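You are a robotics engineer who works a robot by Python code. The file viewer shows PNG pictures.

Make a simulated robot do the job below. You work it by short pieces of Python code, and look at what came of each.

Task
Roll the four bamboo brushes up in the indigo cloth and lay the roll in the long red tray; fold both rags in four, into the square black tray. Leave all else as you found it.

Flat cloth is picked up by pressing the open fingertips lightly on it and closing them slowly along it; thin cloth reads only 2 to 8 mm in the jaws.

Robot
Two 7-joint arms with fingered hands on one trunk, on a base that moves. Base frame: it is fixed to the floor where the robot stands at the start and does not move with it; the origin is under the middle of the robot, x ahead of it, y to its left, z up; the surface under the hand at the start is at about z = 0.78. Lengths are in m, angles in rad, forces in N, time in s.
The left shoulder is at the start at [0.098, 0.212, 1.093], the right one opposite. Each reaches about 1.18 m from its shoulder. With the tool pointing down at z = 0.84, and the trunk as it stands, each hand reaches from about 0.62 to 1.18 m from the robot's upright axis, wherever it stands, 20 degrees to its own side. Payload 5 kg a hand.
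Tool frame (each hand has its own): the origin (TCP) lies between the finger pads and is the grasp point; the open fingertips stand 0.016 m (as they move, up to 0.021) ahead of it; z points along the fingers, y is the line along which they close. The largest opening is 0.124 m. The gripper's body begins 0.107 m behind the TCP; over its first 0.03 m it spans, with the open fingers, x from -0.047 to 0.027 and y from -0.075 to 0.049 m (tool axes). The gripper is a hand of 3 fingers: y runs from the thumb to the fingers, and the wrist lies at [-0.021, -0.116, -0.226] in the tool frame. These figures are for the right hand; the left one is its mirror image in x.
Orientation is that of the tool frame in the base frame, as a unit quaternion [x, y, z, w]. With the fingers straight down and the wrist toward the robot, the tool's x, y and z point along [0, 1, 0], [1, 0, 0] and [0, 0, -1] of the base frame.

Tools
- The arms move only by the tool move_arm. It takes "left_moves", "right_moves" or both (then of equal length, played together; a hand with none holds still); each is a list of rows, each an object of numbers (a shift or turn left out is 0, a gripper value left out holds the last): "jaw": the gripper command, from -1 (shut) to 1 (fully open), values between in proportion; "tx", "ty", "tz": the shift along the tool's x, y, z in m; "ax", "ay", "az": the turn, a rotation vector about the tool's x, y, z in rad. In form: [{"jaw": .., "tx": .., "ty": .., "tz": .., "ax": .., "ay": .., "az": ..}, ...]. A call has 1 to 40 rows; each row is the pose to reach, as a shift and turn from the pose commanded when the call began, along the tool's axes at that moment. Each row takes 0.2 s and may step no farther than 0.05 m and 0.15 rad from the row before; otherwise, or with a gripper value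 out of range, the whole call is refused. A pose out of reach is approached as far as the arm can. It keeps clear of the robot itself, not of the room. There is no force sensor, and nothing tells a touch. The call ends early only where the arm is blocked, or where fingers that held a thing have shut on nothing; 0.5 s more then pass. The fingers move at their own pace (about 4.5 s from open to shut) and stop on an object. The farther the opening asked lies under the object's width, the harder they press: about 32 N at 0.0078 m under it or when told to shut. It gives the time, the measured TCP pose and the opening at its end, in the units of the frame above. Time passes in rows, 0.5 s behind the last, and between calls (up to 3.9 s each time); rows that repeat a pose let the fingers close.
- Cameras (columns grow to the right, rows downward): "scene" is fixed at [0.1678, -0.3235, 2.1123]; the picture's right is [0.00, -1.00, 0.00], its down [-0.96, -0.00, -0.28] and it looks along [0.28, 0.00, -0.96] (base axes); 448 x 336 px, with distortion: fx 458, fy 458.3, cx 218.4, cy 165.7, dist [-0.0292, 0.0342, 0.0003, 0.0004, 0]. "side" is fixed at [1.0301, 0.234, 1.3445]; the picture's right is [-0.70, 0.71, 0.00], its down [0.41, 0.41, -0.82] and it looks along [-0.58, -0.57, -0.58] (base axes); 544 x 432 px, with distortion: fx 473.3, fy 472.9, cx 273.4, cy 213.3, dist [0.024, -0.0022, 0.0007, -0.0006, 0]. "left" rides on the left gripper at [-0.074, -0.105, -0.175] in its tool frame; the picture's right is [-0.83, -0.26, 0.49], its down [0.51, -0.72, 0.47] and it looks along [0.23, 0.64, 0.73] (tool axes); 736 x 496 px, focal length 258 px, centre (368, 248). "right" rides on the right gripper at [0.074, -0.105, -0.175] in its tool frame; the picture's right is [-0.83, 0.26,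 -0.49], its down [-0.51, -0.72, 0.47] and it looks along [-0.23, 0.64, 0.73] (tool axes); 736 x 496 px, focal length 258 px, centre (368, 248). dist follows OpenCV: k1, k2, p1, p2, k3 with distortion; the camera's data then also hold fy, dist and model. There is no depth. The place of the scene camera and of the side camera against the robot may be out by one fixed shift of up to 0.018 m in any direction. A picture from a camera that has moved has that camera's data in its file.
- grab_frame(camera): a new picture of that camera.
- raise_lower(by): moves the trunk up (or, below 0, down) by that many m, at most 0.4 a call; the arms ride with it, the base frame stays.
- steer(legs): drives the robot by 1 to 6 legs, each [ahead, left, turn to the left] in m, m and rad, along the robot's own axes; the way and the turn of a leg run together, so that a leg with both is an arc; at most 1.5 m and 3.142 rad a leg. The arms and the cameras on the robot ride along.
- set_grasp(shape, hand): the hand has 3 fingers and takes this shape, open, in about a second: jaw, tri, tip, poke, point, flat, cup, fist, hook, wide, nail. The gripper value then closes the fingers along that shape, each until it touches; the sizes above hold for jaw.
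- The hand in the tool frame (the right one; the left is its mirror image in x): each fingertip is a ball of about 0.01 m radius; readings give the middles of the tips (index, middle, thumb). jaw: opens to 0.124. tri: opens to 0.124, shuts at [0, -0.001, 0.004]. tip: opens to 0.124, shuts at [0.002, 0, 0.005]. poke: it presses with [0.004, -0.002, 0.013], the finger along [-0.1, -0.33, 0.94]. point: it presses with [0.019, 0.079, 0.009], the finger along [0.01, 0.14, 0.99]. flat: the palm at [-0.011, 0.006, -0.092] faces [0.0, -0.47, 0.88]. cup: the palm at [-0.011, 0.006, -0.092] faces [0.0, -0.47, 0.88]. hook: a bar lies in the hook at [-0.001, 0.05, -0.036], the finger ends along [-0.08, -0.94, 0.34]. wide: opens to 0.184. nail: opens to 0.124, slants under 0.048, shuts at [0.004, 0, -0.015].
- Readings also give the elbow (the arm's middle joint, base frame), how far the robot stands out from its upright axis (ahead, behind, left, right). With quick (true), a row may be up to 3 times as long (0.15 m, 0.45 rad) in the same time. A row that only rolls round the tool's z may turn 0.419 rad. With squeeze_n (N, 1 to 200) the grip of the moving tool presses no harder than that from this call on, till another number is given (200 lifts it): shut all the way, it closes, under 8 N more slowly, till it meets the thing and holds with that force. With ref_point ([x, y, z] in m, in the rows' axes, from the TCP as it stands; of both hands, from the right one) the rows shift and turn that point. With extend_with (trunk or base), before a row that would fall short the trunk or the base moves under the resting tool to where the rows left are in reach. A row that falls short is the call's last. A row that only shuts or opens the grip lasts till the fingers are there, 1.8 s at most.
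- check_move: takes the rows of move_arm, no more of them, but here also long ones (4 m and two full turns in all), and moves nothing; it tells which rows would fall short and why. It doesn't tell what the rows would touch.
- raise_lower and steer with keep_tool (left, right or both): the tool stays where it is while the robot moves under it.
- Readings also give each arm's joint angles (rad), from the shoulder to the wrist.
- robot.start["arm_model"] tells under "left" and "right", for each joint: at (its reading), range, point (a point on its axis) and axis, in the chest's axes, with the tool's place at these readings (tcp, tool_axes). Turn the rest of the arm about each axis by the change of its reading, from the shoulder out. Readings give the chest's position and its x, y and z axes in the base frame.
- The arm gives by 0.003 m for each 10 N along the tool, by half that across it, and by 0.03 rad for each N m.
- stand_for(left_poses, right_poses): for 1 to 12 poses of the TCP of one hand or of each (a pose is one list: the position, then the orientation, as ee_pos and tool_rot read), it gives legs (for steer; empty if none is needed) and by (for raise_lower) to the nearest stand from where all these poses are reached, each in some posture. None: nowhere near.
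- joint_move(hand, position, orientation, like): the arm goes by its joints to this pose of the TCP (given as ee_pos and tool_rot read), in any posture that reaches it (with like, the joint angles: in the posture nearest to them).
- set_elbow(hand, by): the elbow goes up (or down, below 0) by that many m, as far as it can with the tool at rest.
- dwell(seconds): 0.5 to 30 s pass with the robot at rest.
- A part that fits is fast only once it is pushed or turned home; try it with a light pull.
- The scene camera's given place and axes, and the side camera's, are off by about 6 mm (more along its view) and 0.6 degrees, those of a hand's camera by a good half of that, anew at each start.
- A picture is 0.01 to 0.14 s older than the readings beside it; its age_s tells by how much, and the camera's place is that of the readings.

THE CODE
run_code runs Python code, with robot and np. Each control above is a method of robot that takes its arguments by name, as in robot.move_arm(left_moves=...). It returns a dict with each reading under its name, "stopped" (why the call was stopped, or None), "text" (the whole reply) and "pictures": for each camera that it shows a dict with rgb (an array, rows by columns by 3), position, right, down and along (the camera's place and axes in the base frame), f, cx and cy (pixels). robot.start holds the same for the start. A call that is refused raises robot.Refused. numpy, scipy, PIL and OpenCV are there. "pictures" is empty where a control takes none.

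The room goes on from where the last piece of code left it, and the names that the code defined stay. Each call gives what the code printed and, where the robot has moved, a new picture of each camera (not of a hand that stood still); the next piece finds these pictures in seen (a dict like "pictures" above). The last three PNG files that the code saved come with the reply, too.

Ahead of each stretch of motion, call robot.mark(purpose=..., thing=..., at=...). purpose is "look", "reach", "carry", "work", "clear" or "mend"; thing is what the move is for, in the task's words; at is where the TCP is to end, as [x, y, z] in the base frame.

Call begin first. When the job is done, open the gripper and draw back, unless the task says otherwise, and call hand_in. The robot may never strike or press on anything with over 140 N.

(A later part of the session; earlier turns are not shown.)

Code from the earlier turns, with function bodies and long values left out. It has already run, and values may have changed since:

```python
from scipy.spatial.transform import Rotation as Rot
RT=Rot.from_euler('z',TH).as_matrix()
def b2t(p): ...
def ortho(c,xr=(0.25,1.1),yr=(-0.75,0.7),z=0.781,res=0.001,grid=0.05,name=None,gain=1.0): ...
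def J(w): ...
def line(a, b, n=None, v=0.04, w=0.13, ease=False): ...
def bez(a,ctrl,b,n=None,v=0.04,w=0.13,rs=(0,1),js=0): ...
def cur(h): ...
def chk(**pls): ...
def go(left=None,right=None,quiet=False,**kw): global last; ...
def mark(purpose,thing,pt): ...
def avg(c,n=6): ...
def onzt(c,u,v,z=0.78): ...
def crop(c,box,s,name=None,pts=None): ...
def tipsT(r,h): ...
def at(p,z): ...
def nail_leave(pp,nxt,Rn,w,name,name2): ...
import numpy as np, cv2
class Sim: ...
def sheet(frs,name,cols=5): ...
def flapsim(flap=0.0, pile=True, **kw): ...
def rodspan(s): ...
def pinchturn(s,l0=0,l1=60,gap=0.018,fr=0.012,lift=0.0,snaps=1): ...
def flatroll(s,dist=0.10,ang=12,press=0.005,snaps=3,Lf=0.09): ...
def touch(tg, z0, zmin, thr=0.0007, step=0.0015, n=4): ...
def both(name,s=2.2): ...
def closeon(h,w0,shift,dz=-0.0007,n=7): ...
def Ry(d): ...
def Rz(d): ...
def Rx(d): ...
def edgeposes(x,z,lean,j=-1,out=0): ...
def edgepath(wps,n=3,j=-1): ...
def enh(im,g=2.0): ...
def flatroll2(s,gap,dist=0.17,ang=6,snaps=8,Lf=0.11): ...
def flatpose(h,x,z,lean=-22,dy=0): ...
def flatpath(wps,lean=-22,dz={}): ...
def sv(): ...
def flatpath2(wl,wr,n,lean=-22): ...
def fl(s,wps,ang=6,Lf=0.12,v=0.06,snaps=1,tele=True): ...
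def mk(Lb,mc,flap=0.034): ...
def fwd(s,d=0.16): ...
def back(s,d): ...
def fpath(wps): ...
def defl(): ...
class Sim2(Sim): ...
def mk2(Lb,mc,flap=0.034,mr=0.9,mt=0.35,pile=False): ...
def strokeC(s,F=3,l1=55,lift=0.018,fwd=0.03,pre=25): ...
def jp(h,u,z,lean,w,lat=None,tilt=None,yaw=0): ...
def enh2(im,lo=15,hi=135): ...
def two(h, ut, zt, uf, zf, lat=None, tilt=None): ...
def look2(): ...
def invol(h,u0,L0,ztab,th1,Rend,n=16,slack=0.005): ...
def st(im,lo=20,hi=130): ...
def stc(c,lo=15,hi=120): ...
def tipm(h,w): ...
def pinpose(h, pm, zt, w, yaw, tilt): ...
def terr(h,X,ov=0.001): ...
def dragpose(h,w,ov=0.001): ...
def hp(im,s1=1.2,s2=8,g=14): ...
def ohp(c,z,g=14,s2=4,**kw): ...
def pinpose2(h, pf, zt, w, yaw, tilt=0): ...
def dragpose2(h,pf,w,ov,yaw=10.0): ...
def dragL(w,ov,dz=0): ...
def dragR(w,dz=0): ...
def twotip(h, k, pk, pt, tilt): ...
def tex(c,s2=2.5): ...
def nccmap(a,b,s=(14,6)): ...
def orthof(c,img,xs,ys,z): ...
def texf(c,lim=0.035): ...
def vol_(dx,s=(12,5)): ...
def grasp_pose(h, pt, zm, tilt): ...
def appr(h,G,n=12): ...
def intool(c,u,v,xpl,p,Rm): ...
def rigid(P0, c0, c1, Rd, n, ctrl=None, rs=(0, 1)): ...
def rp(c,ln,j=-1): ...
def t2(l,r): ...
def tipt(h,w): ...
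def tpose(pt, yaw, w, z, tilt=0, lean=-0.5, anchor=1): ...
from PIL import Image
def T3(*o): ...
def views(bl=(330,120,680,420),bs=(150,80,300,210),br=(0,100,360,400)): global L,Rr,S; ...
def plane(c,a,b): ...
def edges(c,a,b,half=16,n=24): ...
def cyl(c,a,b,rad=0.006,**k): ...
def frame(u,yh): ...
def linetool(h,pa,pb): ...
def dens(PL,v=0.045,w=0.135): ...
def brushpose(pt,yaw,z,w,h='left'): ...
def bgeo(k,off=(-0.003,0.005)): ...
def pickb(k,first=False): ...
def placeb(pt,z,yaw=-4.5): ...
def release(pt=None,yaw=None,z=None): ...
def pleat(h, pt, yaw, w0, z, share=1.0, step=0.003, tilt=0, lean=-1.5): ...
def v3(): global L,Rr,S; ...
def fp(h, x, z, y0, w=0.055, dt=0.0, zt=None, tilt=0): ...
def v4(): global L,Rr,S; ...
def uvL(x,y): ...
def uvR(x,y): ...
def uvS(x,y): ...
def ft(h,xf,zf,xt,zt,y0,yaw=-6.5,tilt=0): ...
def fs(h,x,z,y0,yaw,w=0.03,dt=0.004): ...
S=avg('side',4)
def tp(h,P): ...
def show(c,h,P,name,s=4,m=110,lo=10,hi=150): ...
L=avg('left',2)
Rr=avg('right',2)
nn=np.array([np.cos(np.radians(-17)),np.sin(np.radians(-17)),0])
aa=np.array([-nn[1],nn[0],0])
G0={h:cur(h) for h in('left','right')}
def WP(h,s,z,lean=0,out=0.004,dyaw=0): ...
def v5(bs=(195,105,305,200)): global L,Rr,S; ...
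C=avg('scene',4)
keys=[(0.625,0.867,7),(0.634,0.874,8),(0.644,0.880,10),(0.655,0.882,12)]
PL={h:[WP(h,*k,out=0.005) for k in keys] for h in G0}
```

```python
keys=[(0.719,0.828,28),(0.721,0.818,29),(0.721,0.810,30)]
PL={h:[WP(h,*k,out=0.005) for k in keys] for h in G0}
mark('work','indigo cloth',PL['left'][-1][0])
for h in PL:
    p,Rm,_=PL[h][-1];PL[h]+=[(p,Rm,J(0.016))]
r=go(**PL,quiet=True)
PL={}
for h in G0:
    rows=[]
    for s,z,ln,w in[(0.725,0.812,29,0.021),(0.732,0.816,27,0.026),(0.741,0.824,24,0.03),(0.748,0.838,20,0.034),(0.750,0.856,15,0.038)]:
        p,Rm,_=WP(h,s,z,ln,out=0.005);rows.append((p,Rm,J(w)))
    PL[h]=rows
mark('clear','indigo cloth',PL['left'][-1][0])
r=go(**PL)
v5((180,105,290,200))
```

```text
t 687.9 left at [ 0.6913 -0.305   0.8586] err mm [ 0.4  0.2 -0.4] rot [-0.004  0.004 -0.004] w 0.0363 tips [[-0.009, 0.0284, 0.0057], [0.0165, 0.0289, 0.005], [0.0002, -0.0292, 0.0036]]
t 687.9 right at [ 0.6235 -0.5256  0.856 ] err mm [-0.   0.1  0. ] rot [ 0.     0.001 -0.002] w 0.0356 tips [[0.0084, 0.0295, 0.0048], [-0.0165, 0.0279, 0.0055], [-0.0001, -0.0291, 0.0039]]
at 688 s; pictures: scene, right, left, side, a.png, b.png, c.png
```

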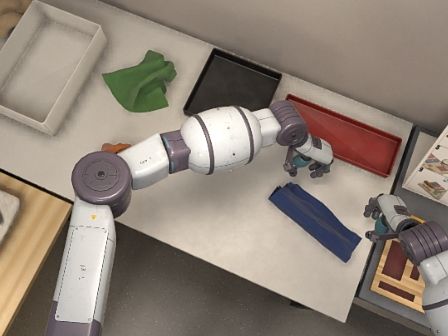

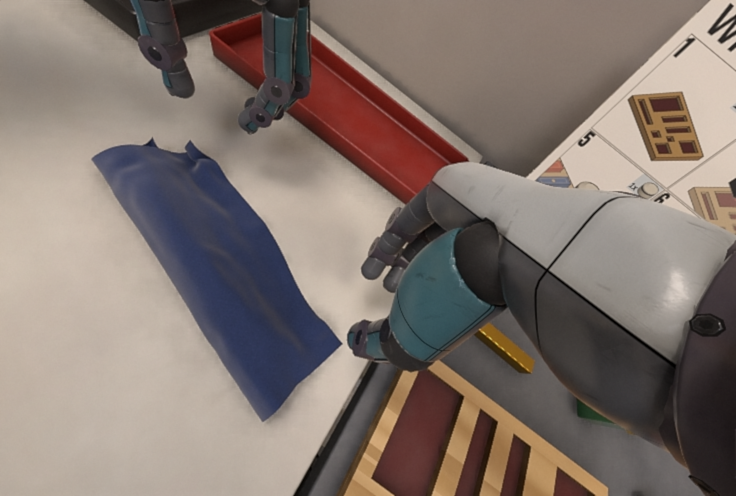

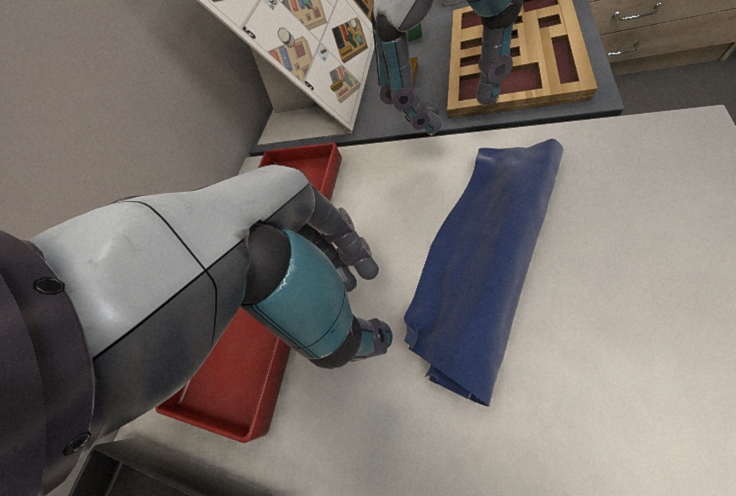

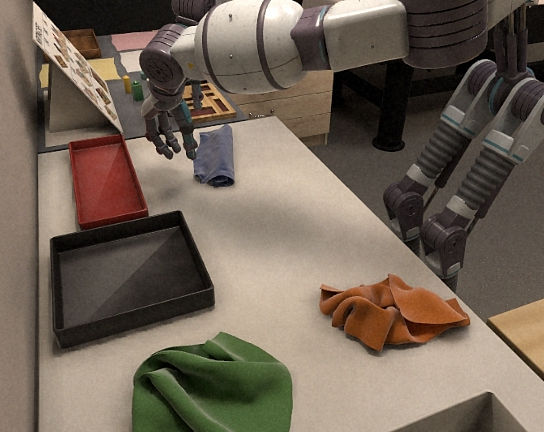

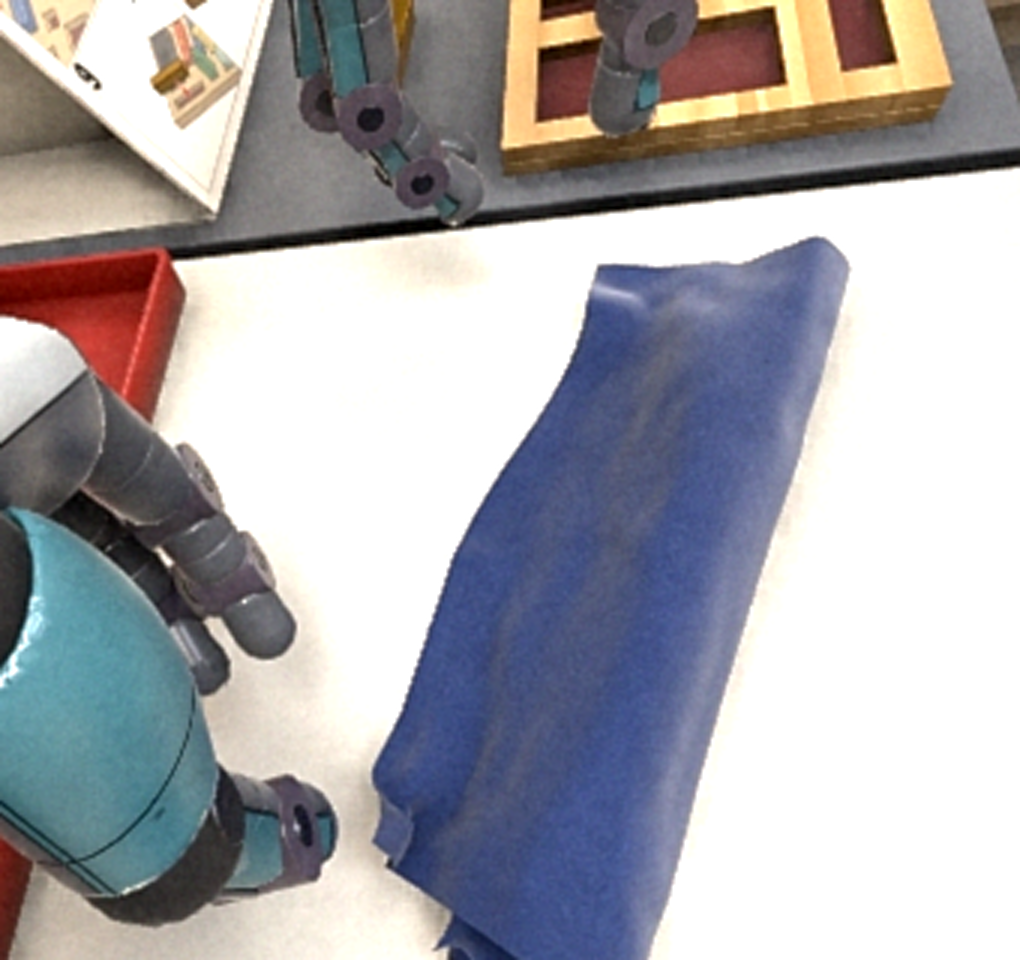

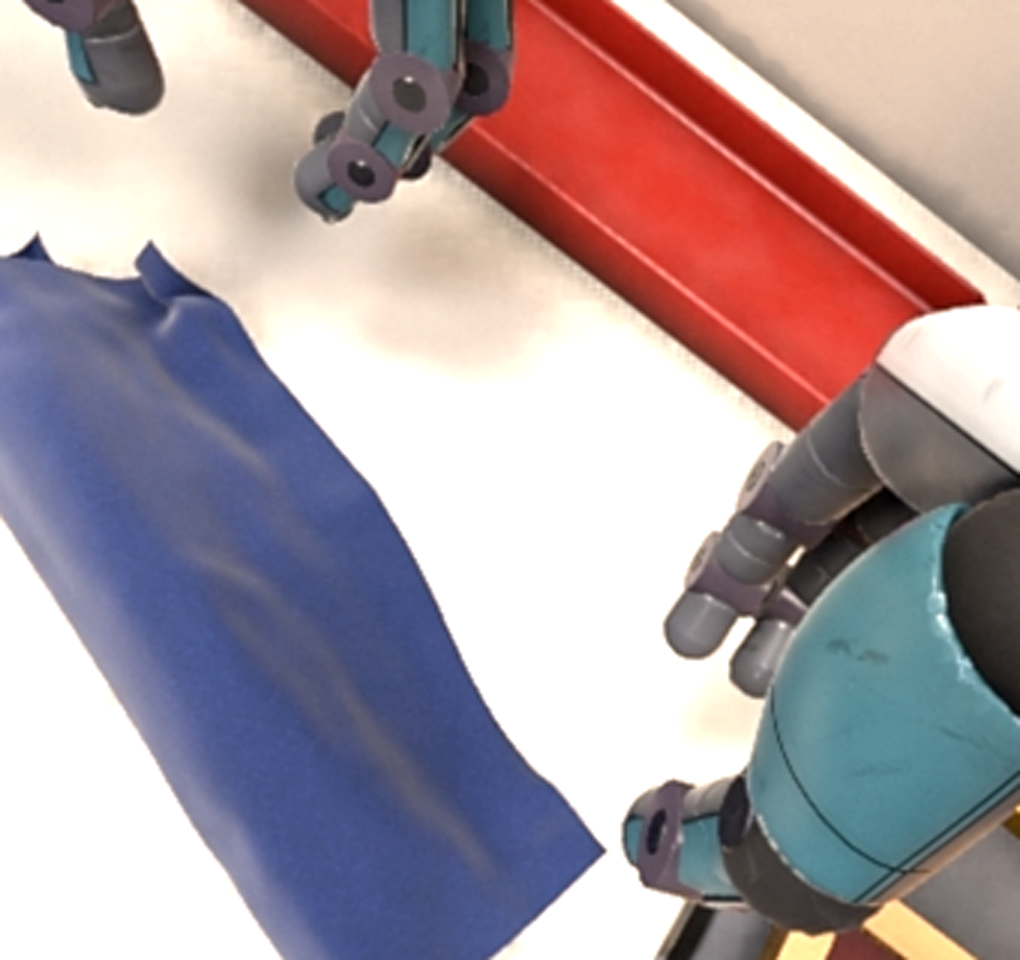

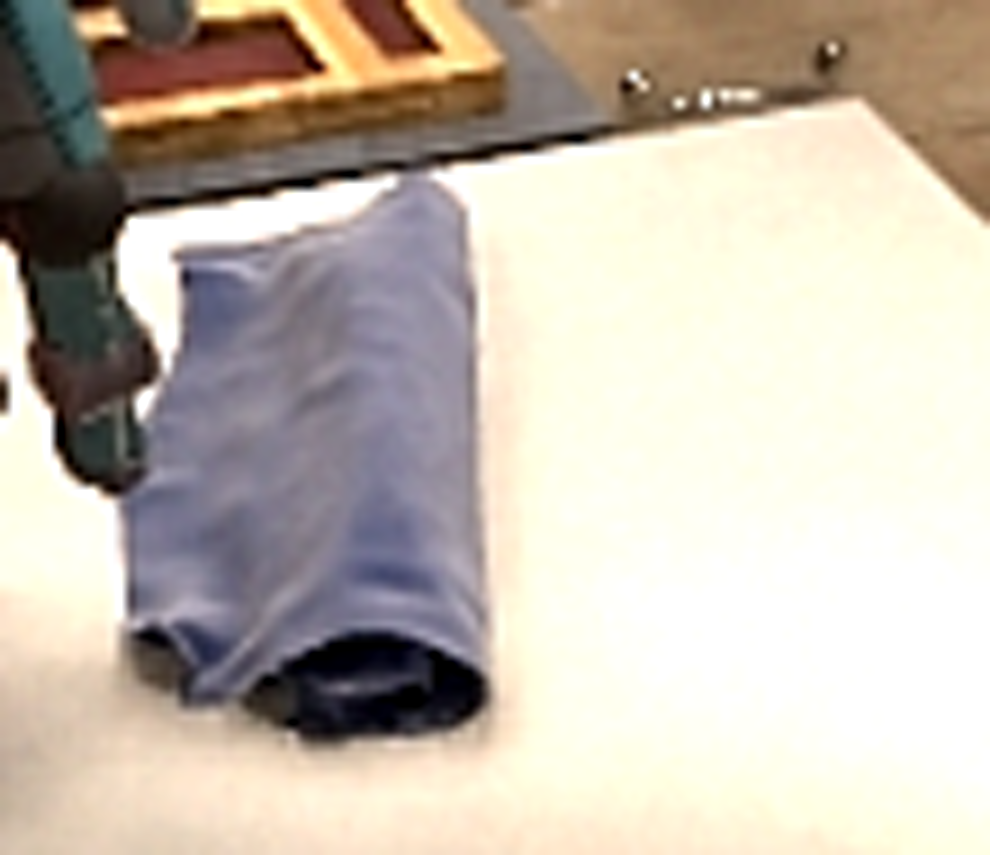

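```python
C=avg('scene',4)
def orthoF(c,sr,ar,z,res=0.0004,grid=0.02,name=None,n_=None):
    n_=nn if n_ is None else n_;a_=np.array([-n_[1],n_[0],0])
    Q=np.stack([n_,a_,[0,0,1]],1) # local->T
    M=RT@Q.T@RT.T
    c2=dict(c)
    for k in('position','right','down','along'): c2[k]=M@np.array(c[k])
    return ortho(c2,sr,ar,z,res,grid,name)
orthoF(stc(L,10,150),(0.60,0.78),(-0.38,-0.02),0.795,name='/tmp/a.png')
orthoF(stc(Rr,10,150),(0.60,0.78),(-0.38,-0.02),0.792,name='/tmp/b.png')
i1=orthoF(stc(C,10,150),(0.60,0.78),(-0.38,-0.02),0.79);i2=orthoF(stc(S,10,170),(0.60,0.78),(-0.38,-0.02),0.785)
Image.fromarray(np.vstack([i1,i2])).save('/tmp/c.png')
```

```text
at 688 s; pictures: a.png, b.png, c.png
```

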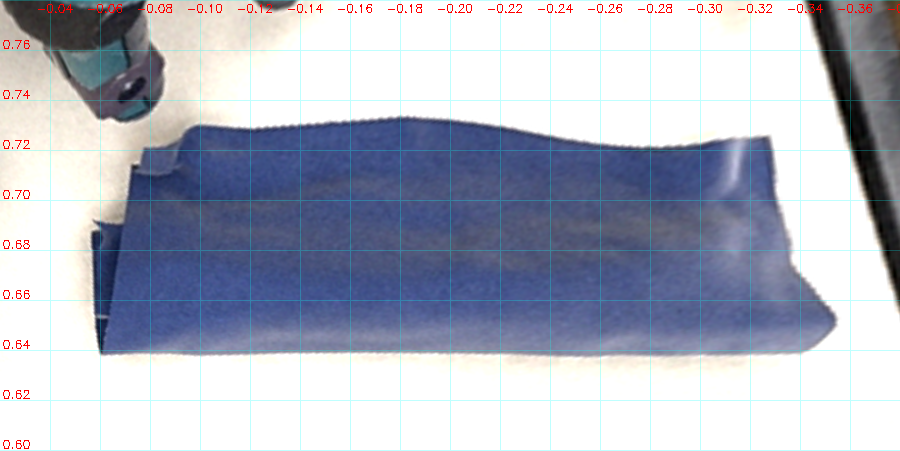

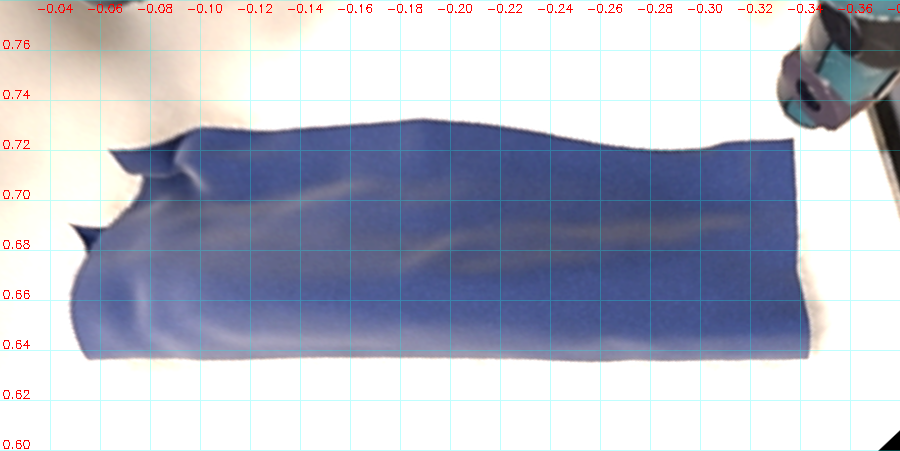

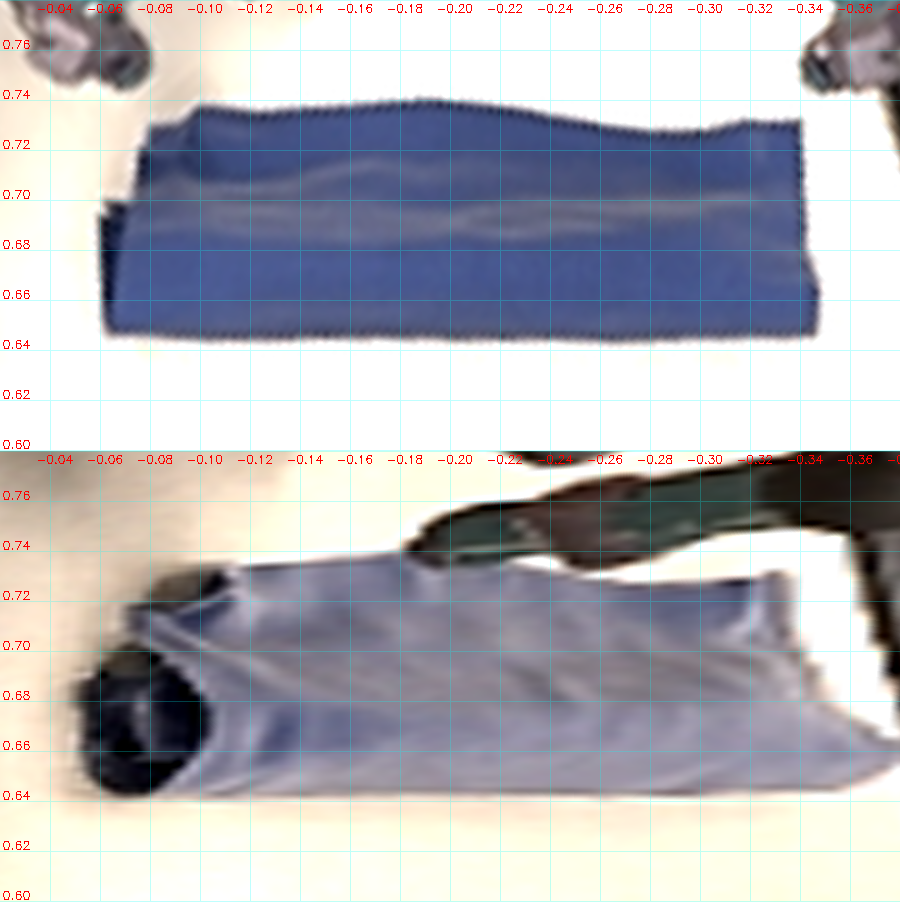

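```python
def SA(s,a,z): return nn*s+aa*a+np.array([0,0,z])
def EP(h,s,af,zf,at_,zt,tilt=0):
    # fingers' midpoint at (s,af,zf), thumb centre at axial at_, height zt ; z given in the right hand's frame
    dz=0.003 if h=='left' else 0
    w=max(0,np.hypot(af-at_,zf-zt)-0.0208)
    P,ln=pinpose2(h,SA(s,af,zf+dz),zt+dz,w,-107 if h=='left' else 73,tilt);return P
HL=EP('left',0.674,-0.098,0.842,-0.040,0.830);HR=EP('right',0.675,-0.303,0.842,-0.361,0.830)
PL={}
for h,Hh in(('left',HL),('right',HR)):
    a=cur(h);PL[h]=bez(a,[(a[0]+Hh[0])/2+[0,0,0.02]],Hh,n=11)
rr=chk(**PL)
print(HL[0],HR[0])
mark('reach','roll',HL[0])
r=go(**PL)
print(r['right_elbow'],r['left_elbow'],r['right_joint angles'],r['left_joint angles'])
L=avg('left',3);Rr=avg('right',3);S=avg('side',3)
crop(stc(L,5,120),(300,200,520,400),5,'/tmp/a.png');crop(stc(Rr,5,120),(216,200,436,400),5,'/tmp/b.png');crop(stc(S,15,170),(180,105,290,210),9,'/tmp/c.png');
```

```text
CHECK every row is in reach
left fingertips at the last pose, as now bent (base frame): [[0.438, -0.504, 0.845], [0.456, -0.521, 0.845], [0.482, -0.467, 0.833]]
right fingertips at the last pose, as now bent (base frame): [[0.306, -0.662, 0.842], [0.323, -0.678, 0.842], [0.274, -0.711, 0.83]]
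[ 0.621  -0.2616  0.8434] [ 0.5448 -0.5141  0.8404]
t 690.5 left at [ 0.6208 -0.2614  0.8435] err mm [-0.2  0.2  0.1] rot [-0.004  0.     0.003] w 0.0364 tips [[-0.009, 0.0284, 0.0057], [0.0165, 0.0289, 0.005], [0.0002, -0.0292, 0.0036]]
t 690.5 right at [ 0.545  -0.5132  0.8405] err mm [0.2 0.9 0.1] rot [ 0.004 -0.004 -0.004] w 0.0357 tips [[0.0084, 0.0295, 0.0048], [-0.0165, 0.0279, 0.0055], [-0.0001, -0.0291, 0.0039]]
[-0.2231, -0.9102, 1.1279] [0.3561, -0.0081, 1.114] [1.237, 1.052, -1.192, 1.766, 1.878, -0.728, -0.958] [1.492, 0.586, -1.347, 1.281, 2.093, -1.183, -1.436]
at 691 s; pictures: scene, right, left, side, a.png, b.png, c.png
```

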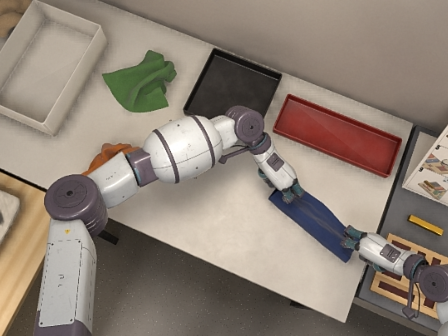

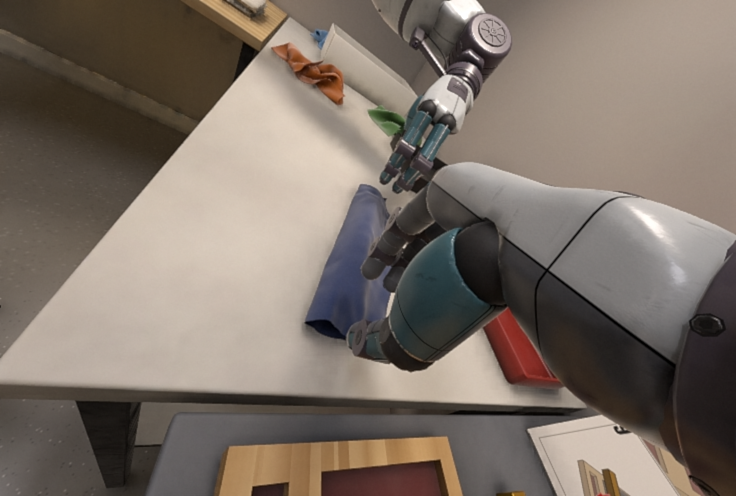

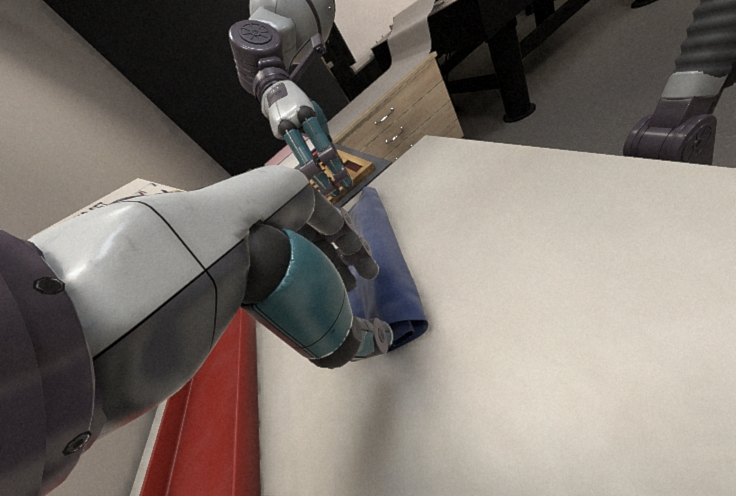

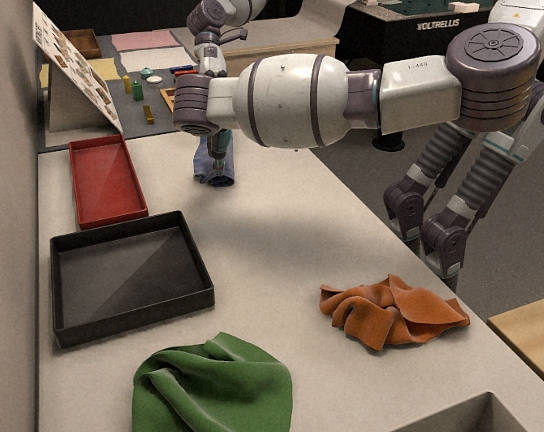

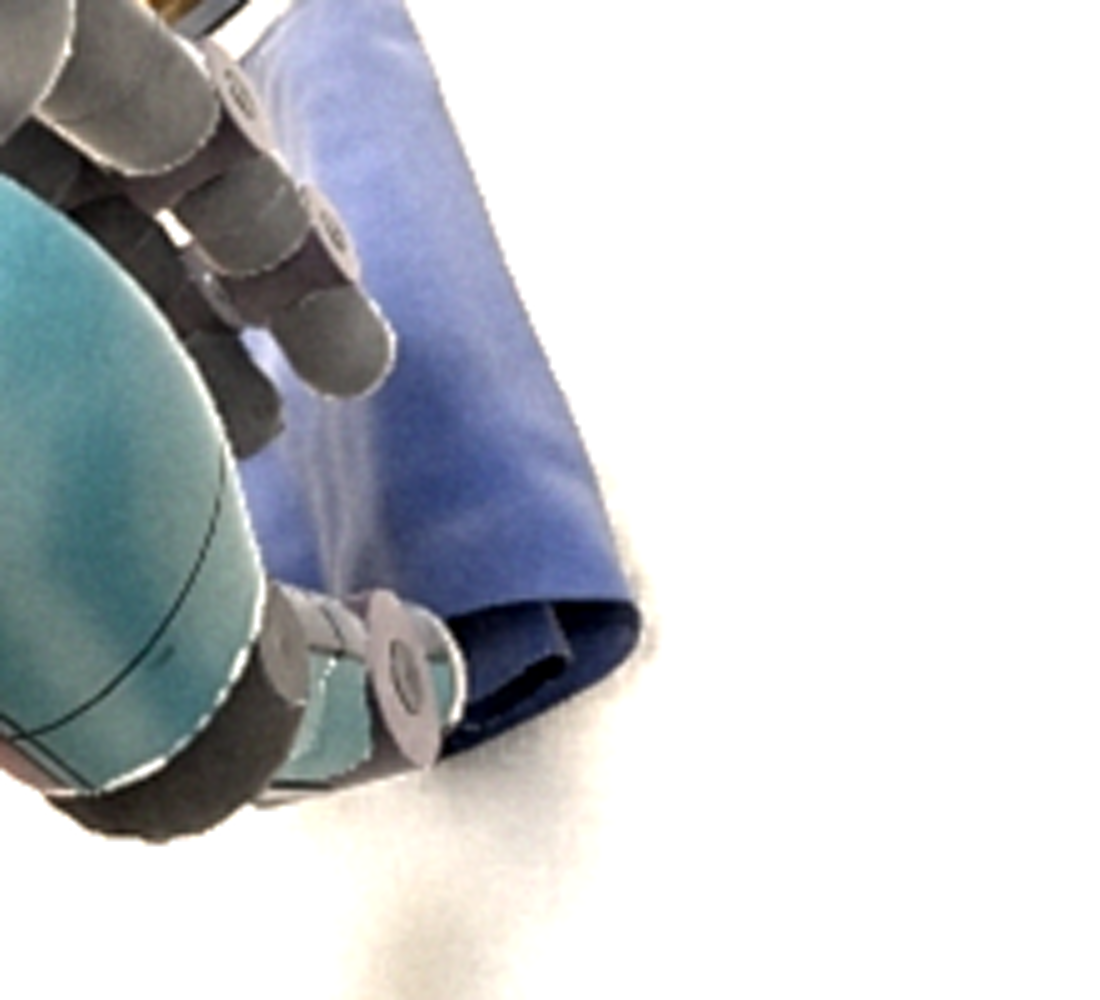

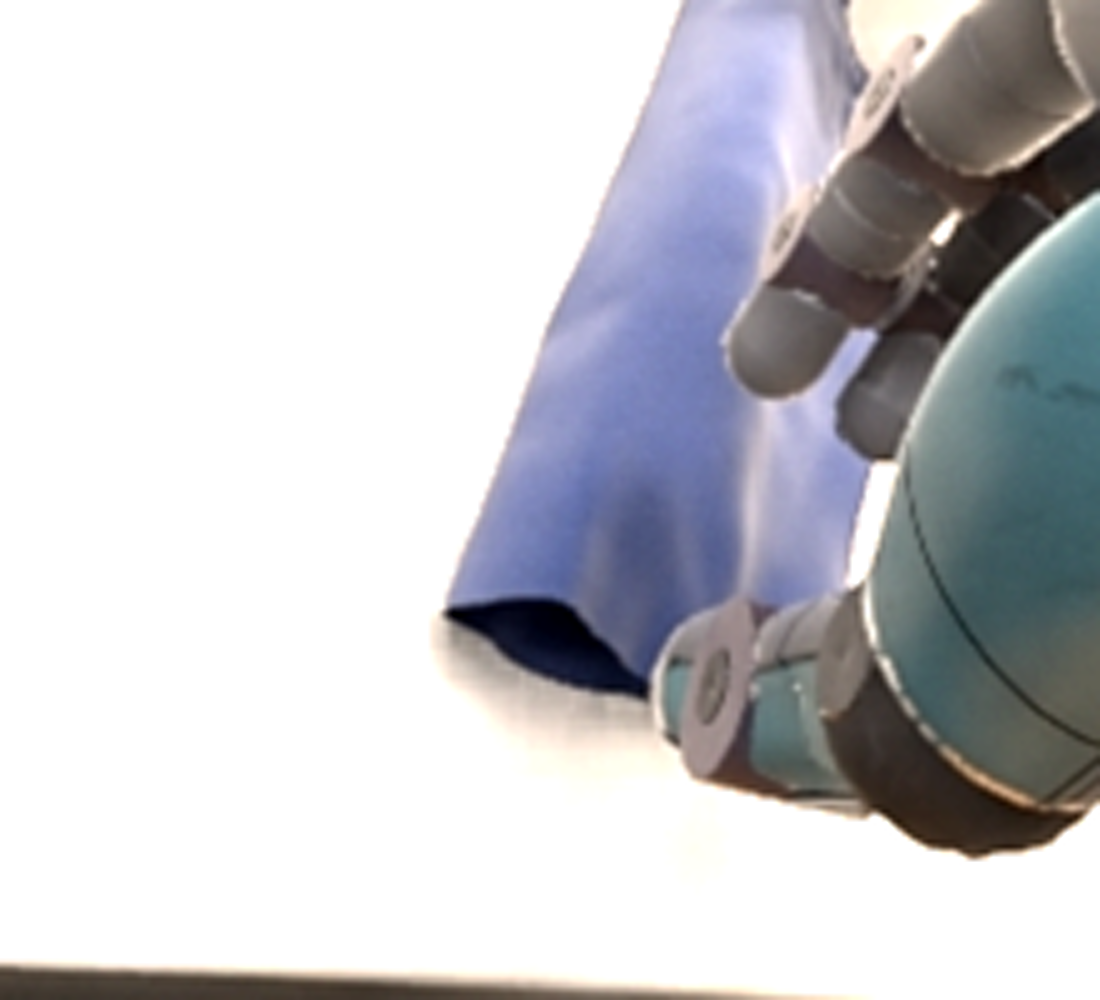

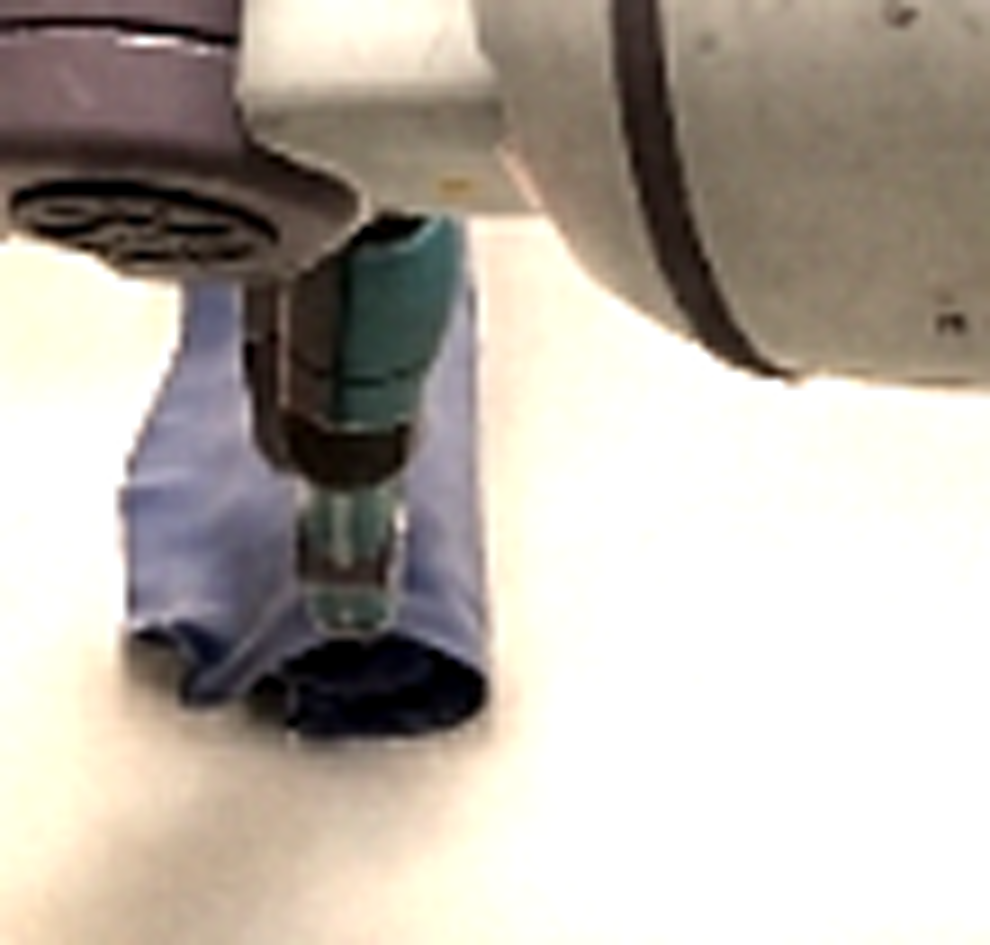

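```python
L=avg('left',10);Rr=avg('right',10)
crop(stc(L,5,70),(370,295,440,365),14,'/tmp/a.png');crop(stc(Rr,5,70),(295,295,375,355),14,'/tmp/b.png')
i1=orthoF(stc(L,5,100),(0.62,0.74),(-0.14,-0.02),0.795,res=0.0002,grid=0.01);i2=orthoF(stc(Rr,5,100),(0.62,0.74),(-0.38,-0.26),0.792,res=0.0002,grid=0.01)
Image.fromarray(np.hstack([i1[:600,:600],i2[:600,:600]])).save('/tmp/c.png')
for c in(L,Rr): p=b2t(c['position']);print(round(p@nn,3),round(p@aa,3),p[2].round(3))
```

```text
0.596 0.073 0.988
0.597 -0.473 0.986
at 691 s; pictures: a.png, b.png, c.png
```

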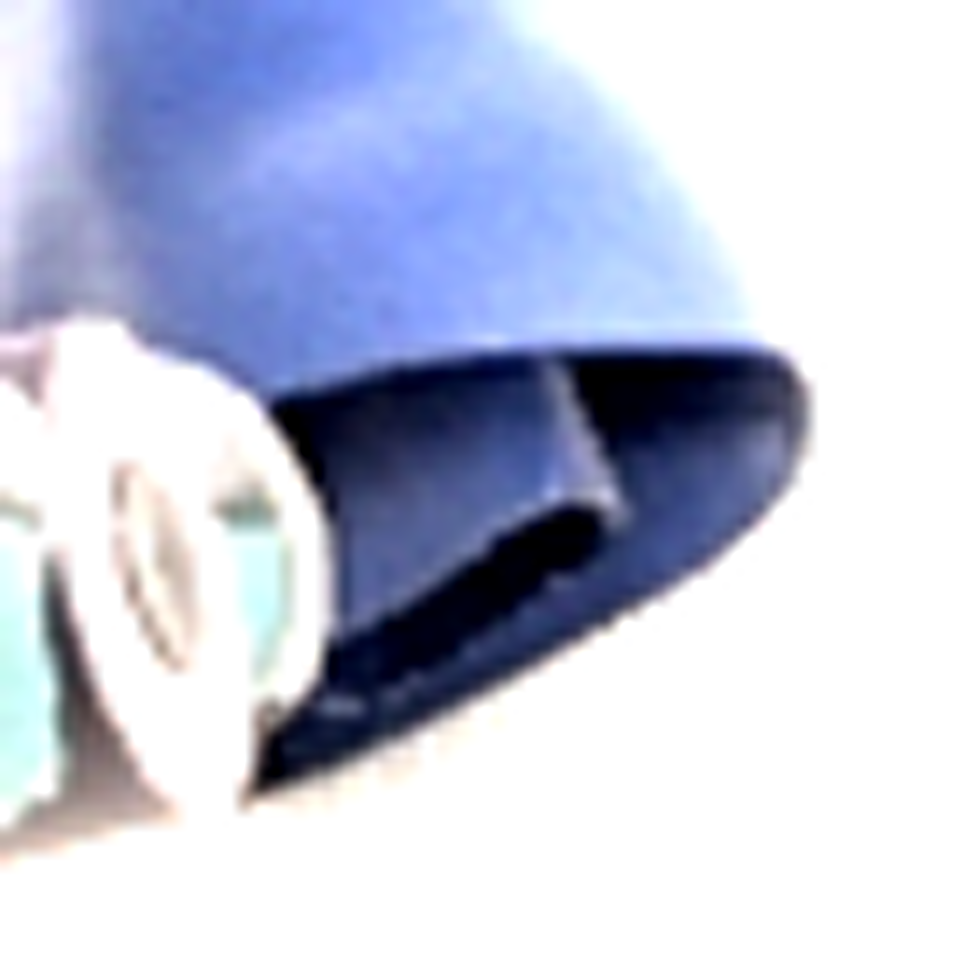

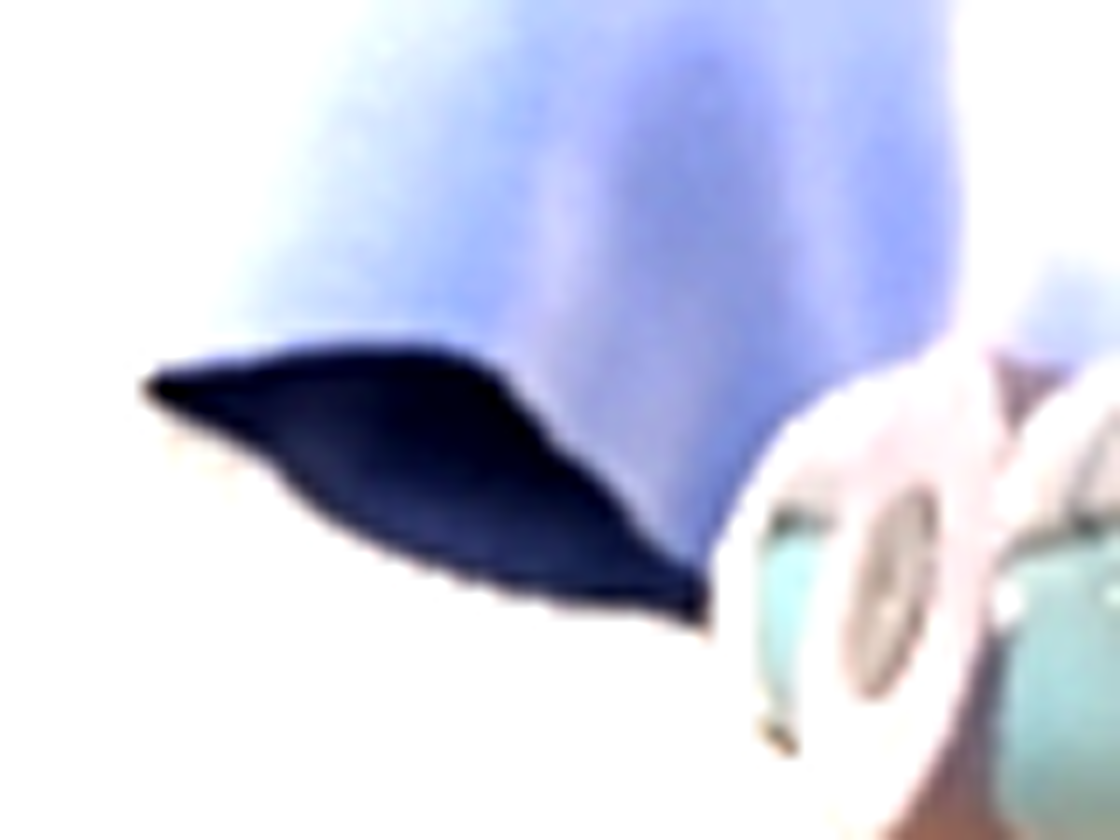

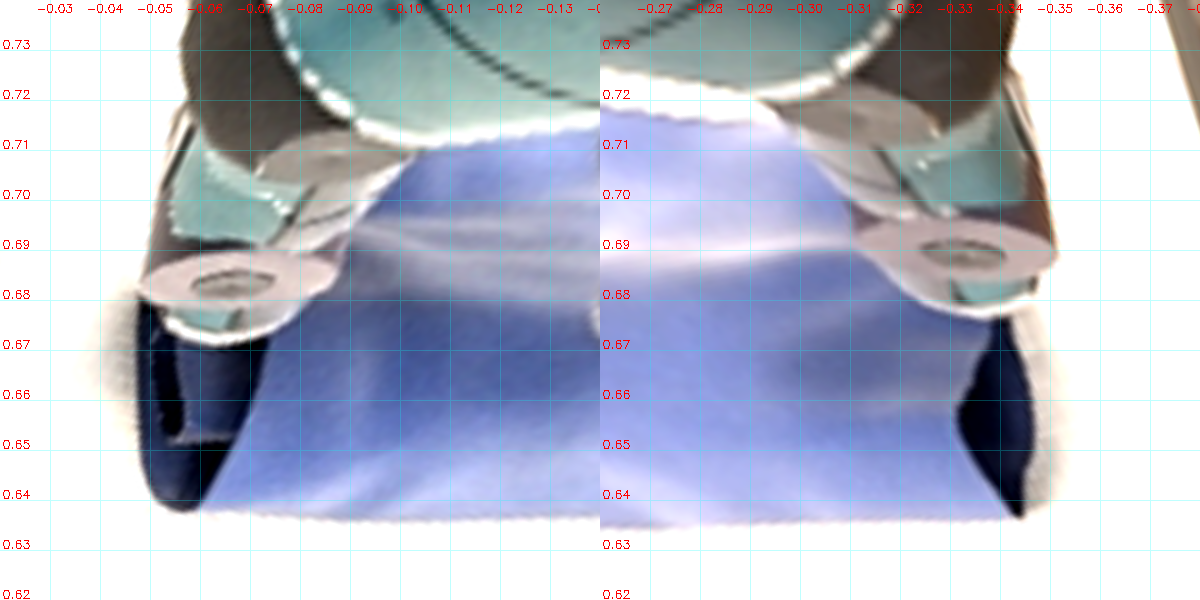

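```python
sL,sR=0.675,0.676
fL=(-0.100,0.8065);fR=(-0.298,0.807)
tL=[(-0.040,0.7915),(-0.0435,0.7915),(-0.047,0.7915),(-0.0505,0.7915),(-0.054,0.7915),(-0.0575,0.792),(-0.061,0.793),(-0.064,0.7945)]
tR=[(-0.358,0.790),(-0.3545,0.790),(-0.351,0.790),(-0.3475,0.790),(-0.344,0.790),(-0.3405,0.790),(-0.337,0.790),(-0.3335,0.791)]
PL={}
for h,s,f,t in(('left',sL,fL,tL),('right',sR,fR,tR)):
    rows=[EP(h,s,*f,*q) for q in t]
    PL[h]=line(cur(h),rows[0],n=5,ease=True)+rows[1:]
chk(**PL)
mark('reach','roll',PL['left'][-1][0])
r=go(**PL)
def v6(lo=5,hi=110):
    global L,Rr,S
    L=avg('left',3);Rr=avg('right',3);S=avg('side',3)
    crop(stc(L,lo,hi),(320,220,480,370),7,'/tmp/a.png');crop(stc(Rr,lo,hi),(256,220,416,370),7,'/tmp/b.png');crop(stc(S,15,170),(170,105,280,210),9,'/tmp/c.png')
v6()
```

```text
CHECK every row is in reach
left fingertips at the last pose, as now bent (base frame): [[0.431, -0.514, 0.813], [0.449, -0.531, 0.813], [0.474, -0.478, 0.794]]
right fingertips at the last pose, as now bent (base frame): [[0.316, -0.652, 0.811], [0.333, -0.668, 0.811], [0.287, -0.698, 0.787]]
t 693.4 left at [ 0.6178 -0.2732  0.8076] err mm [-0.5  0.6 -0.3] rot [-0.004  0.001  0.   ] w 0.0137 tips [[-0.0096, 0.0134, 0.0044], [0.0167, 0.014, 0.003], [-0.0009, -0.0083, 0.001]]
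t 693.4 right at [ 0.5498 -0.4998  0.8031] err mm [-0.4 -0.  -0.2] rot [-0.003 -0.001  0.002] w 0.0111 tips [[0.0091, 0.0122, 0.0039], [-0.0158, 0.0147, 0.0036], [0.0004, -0.01, 0.0025]]
at 694 s; pictures: scene, right, left, side, a.png, b.png, c.png
```

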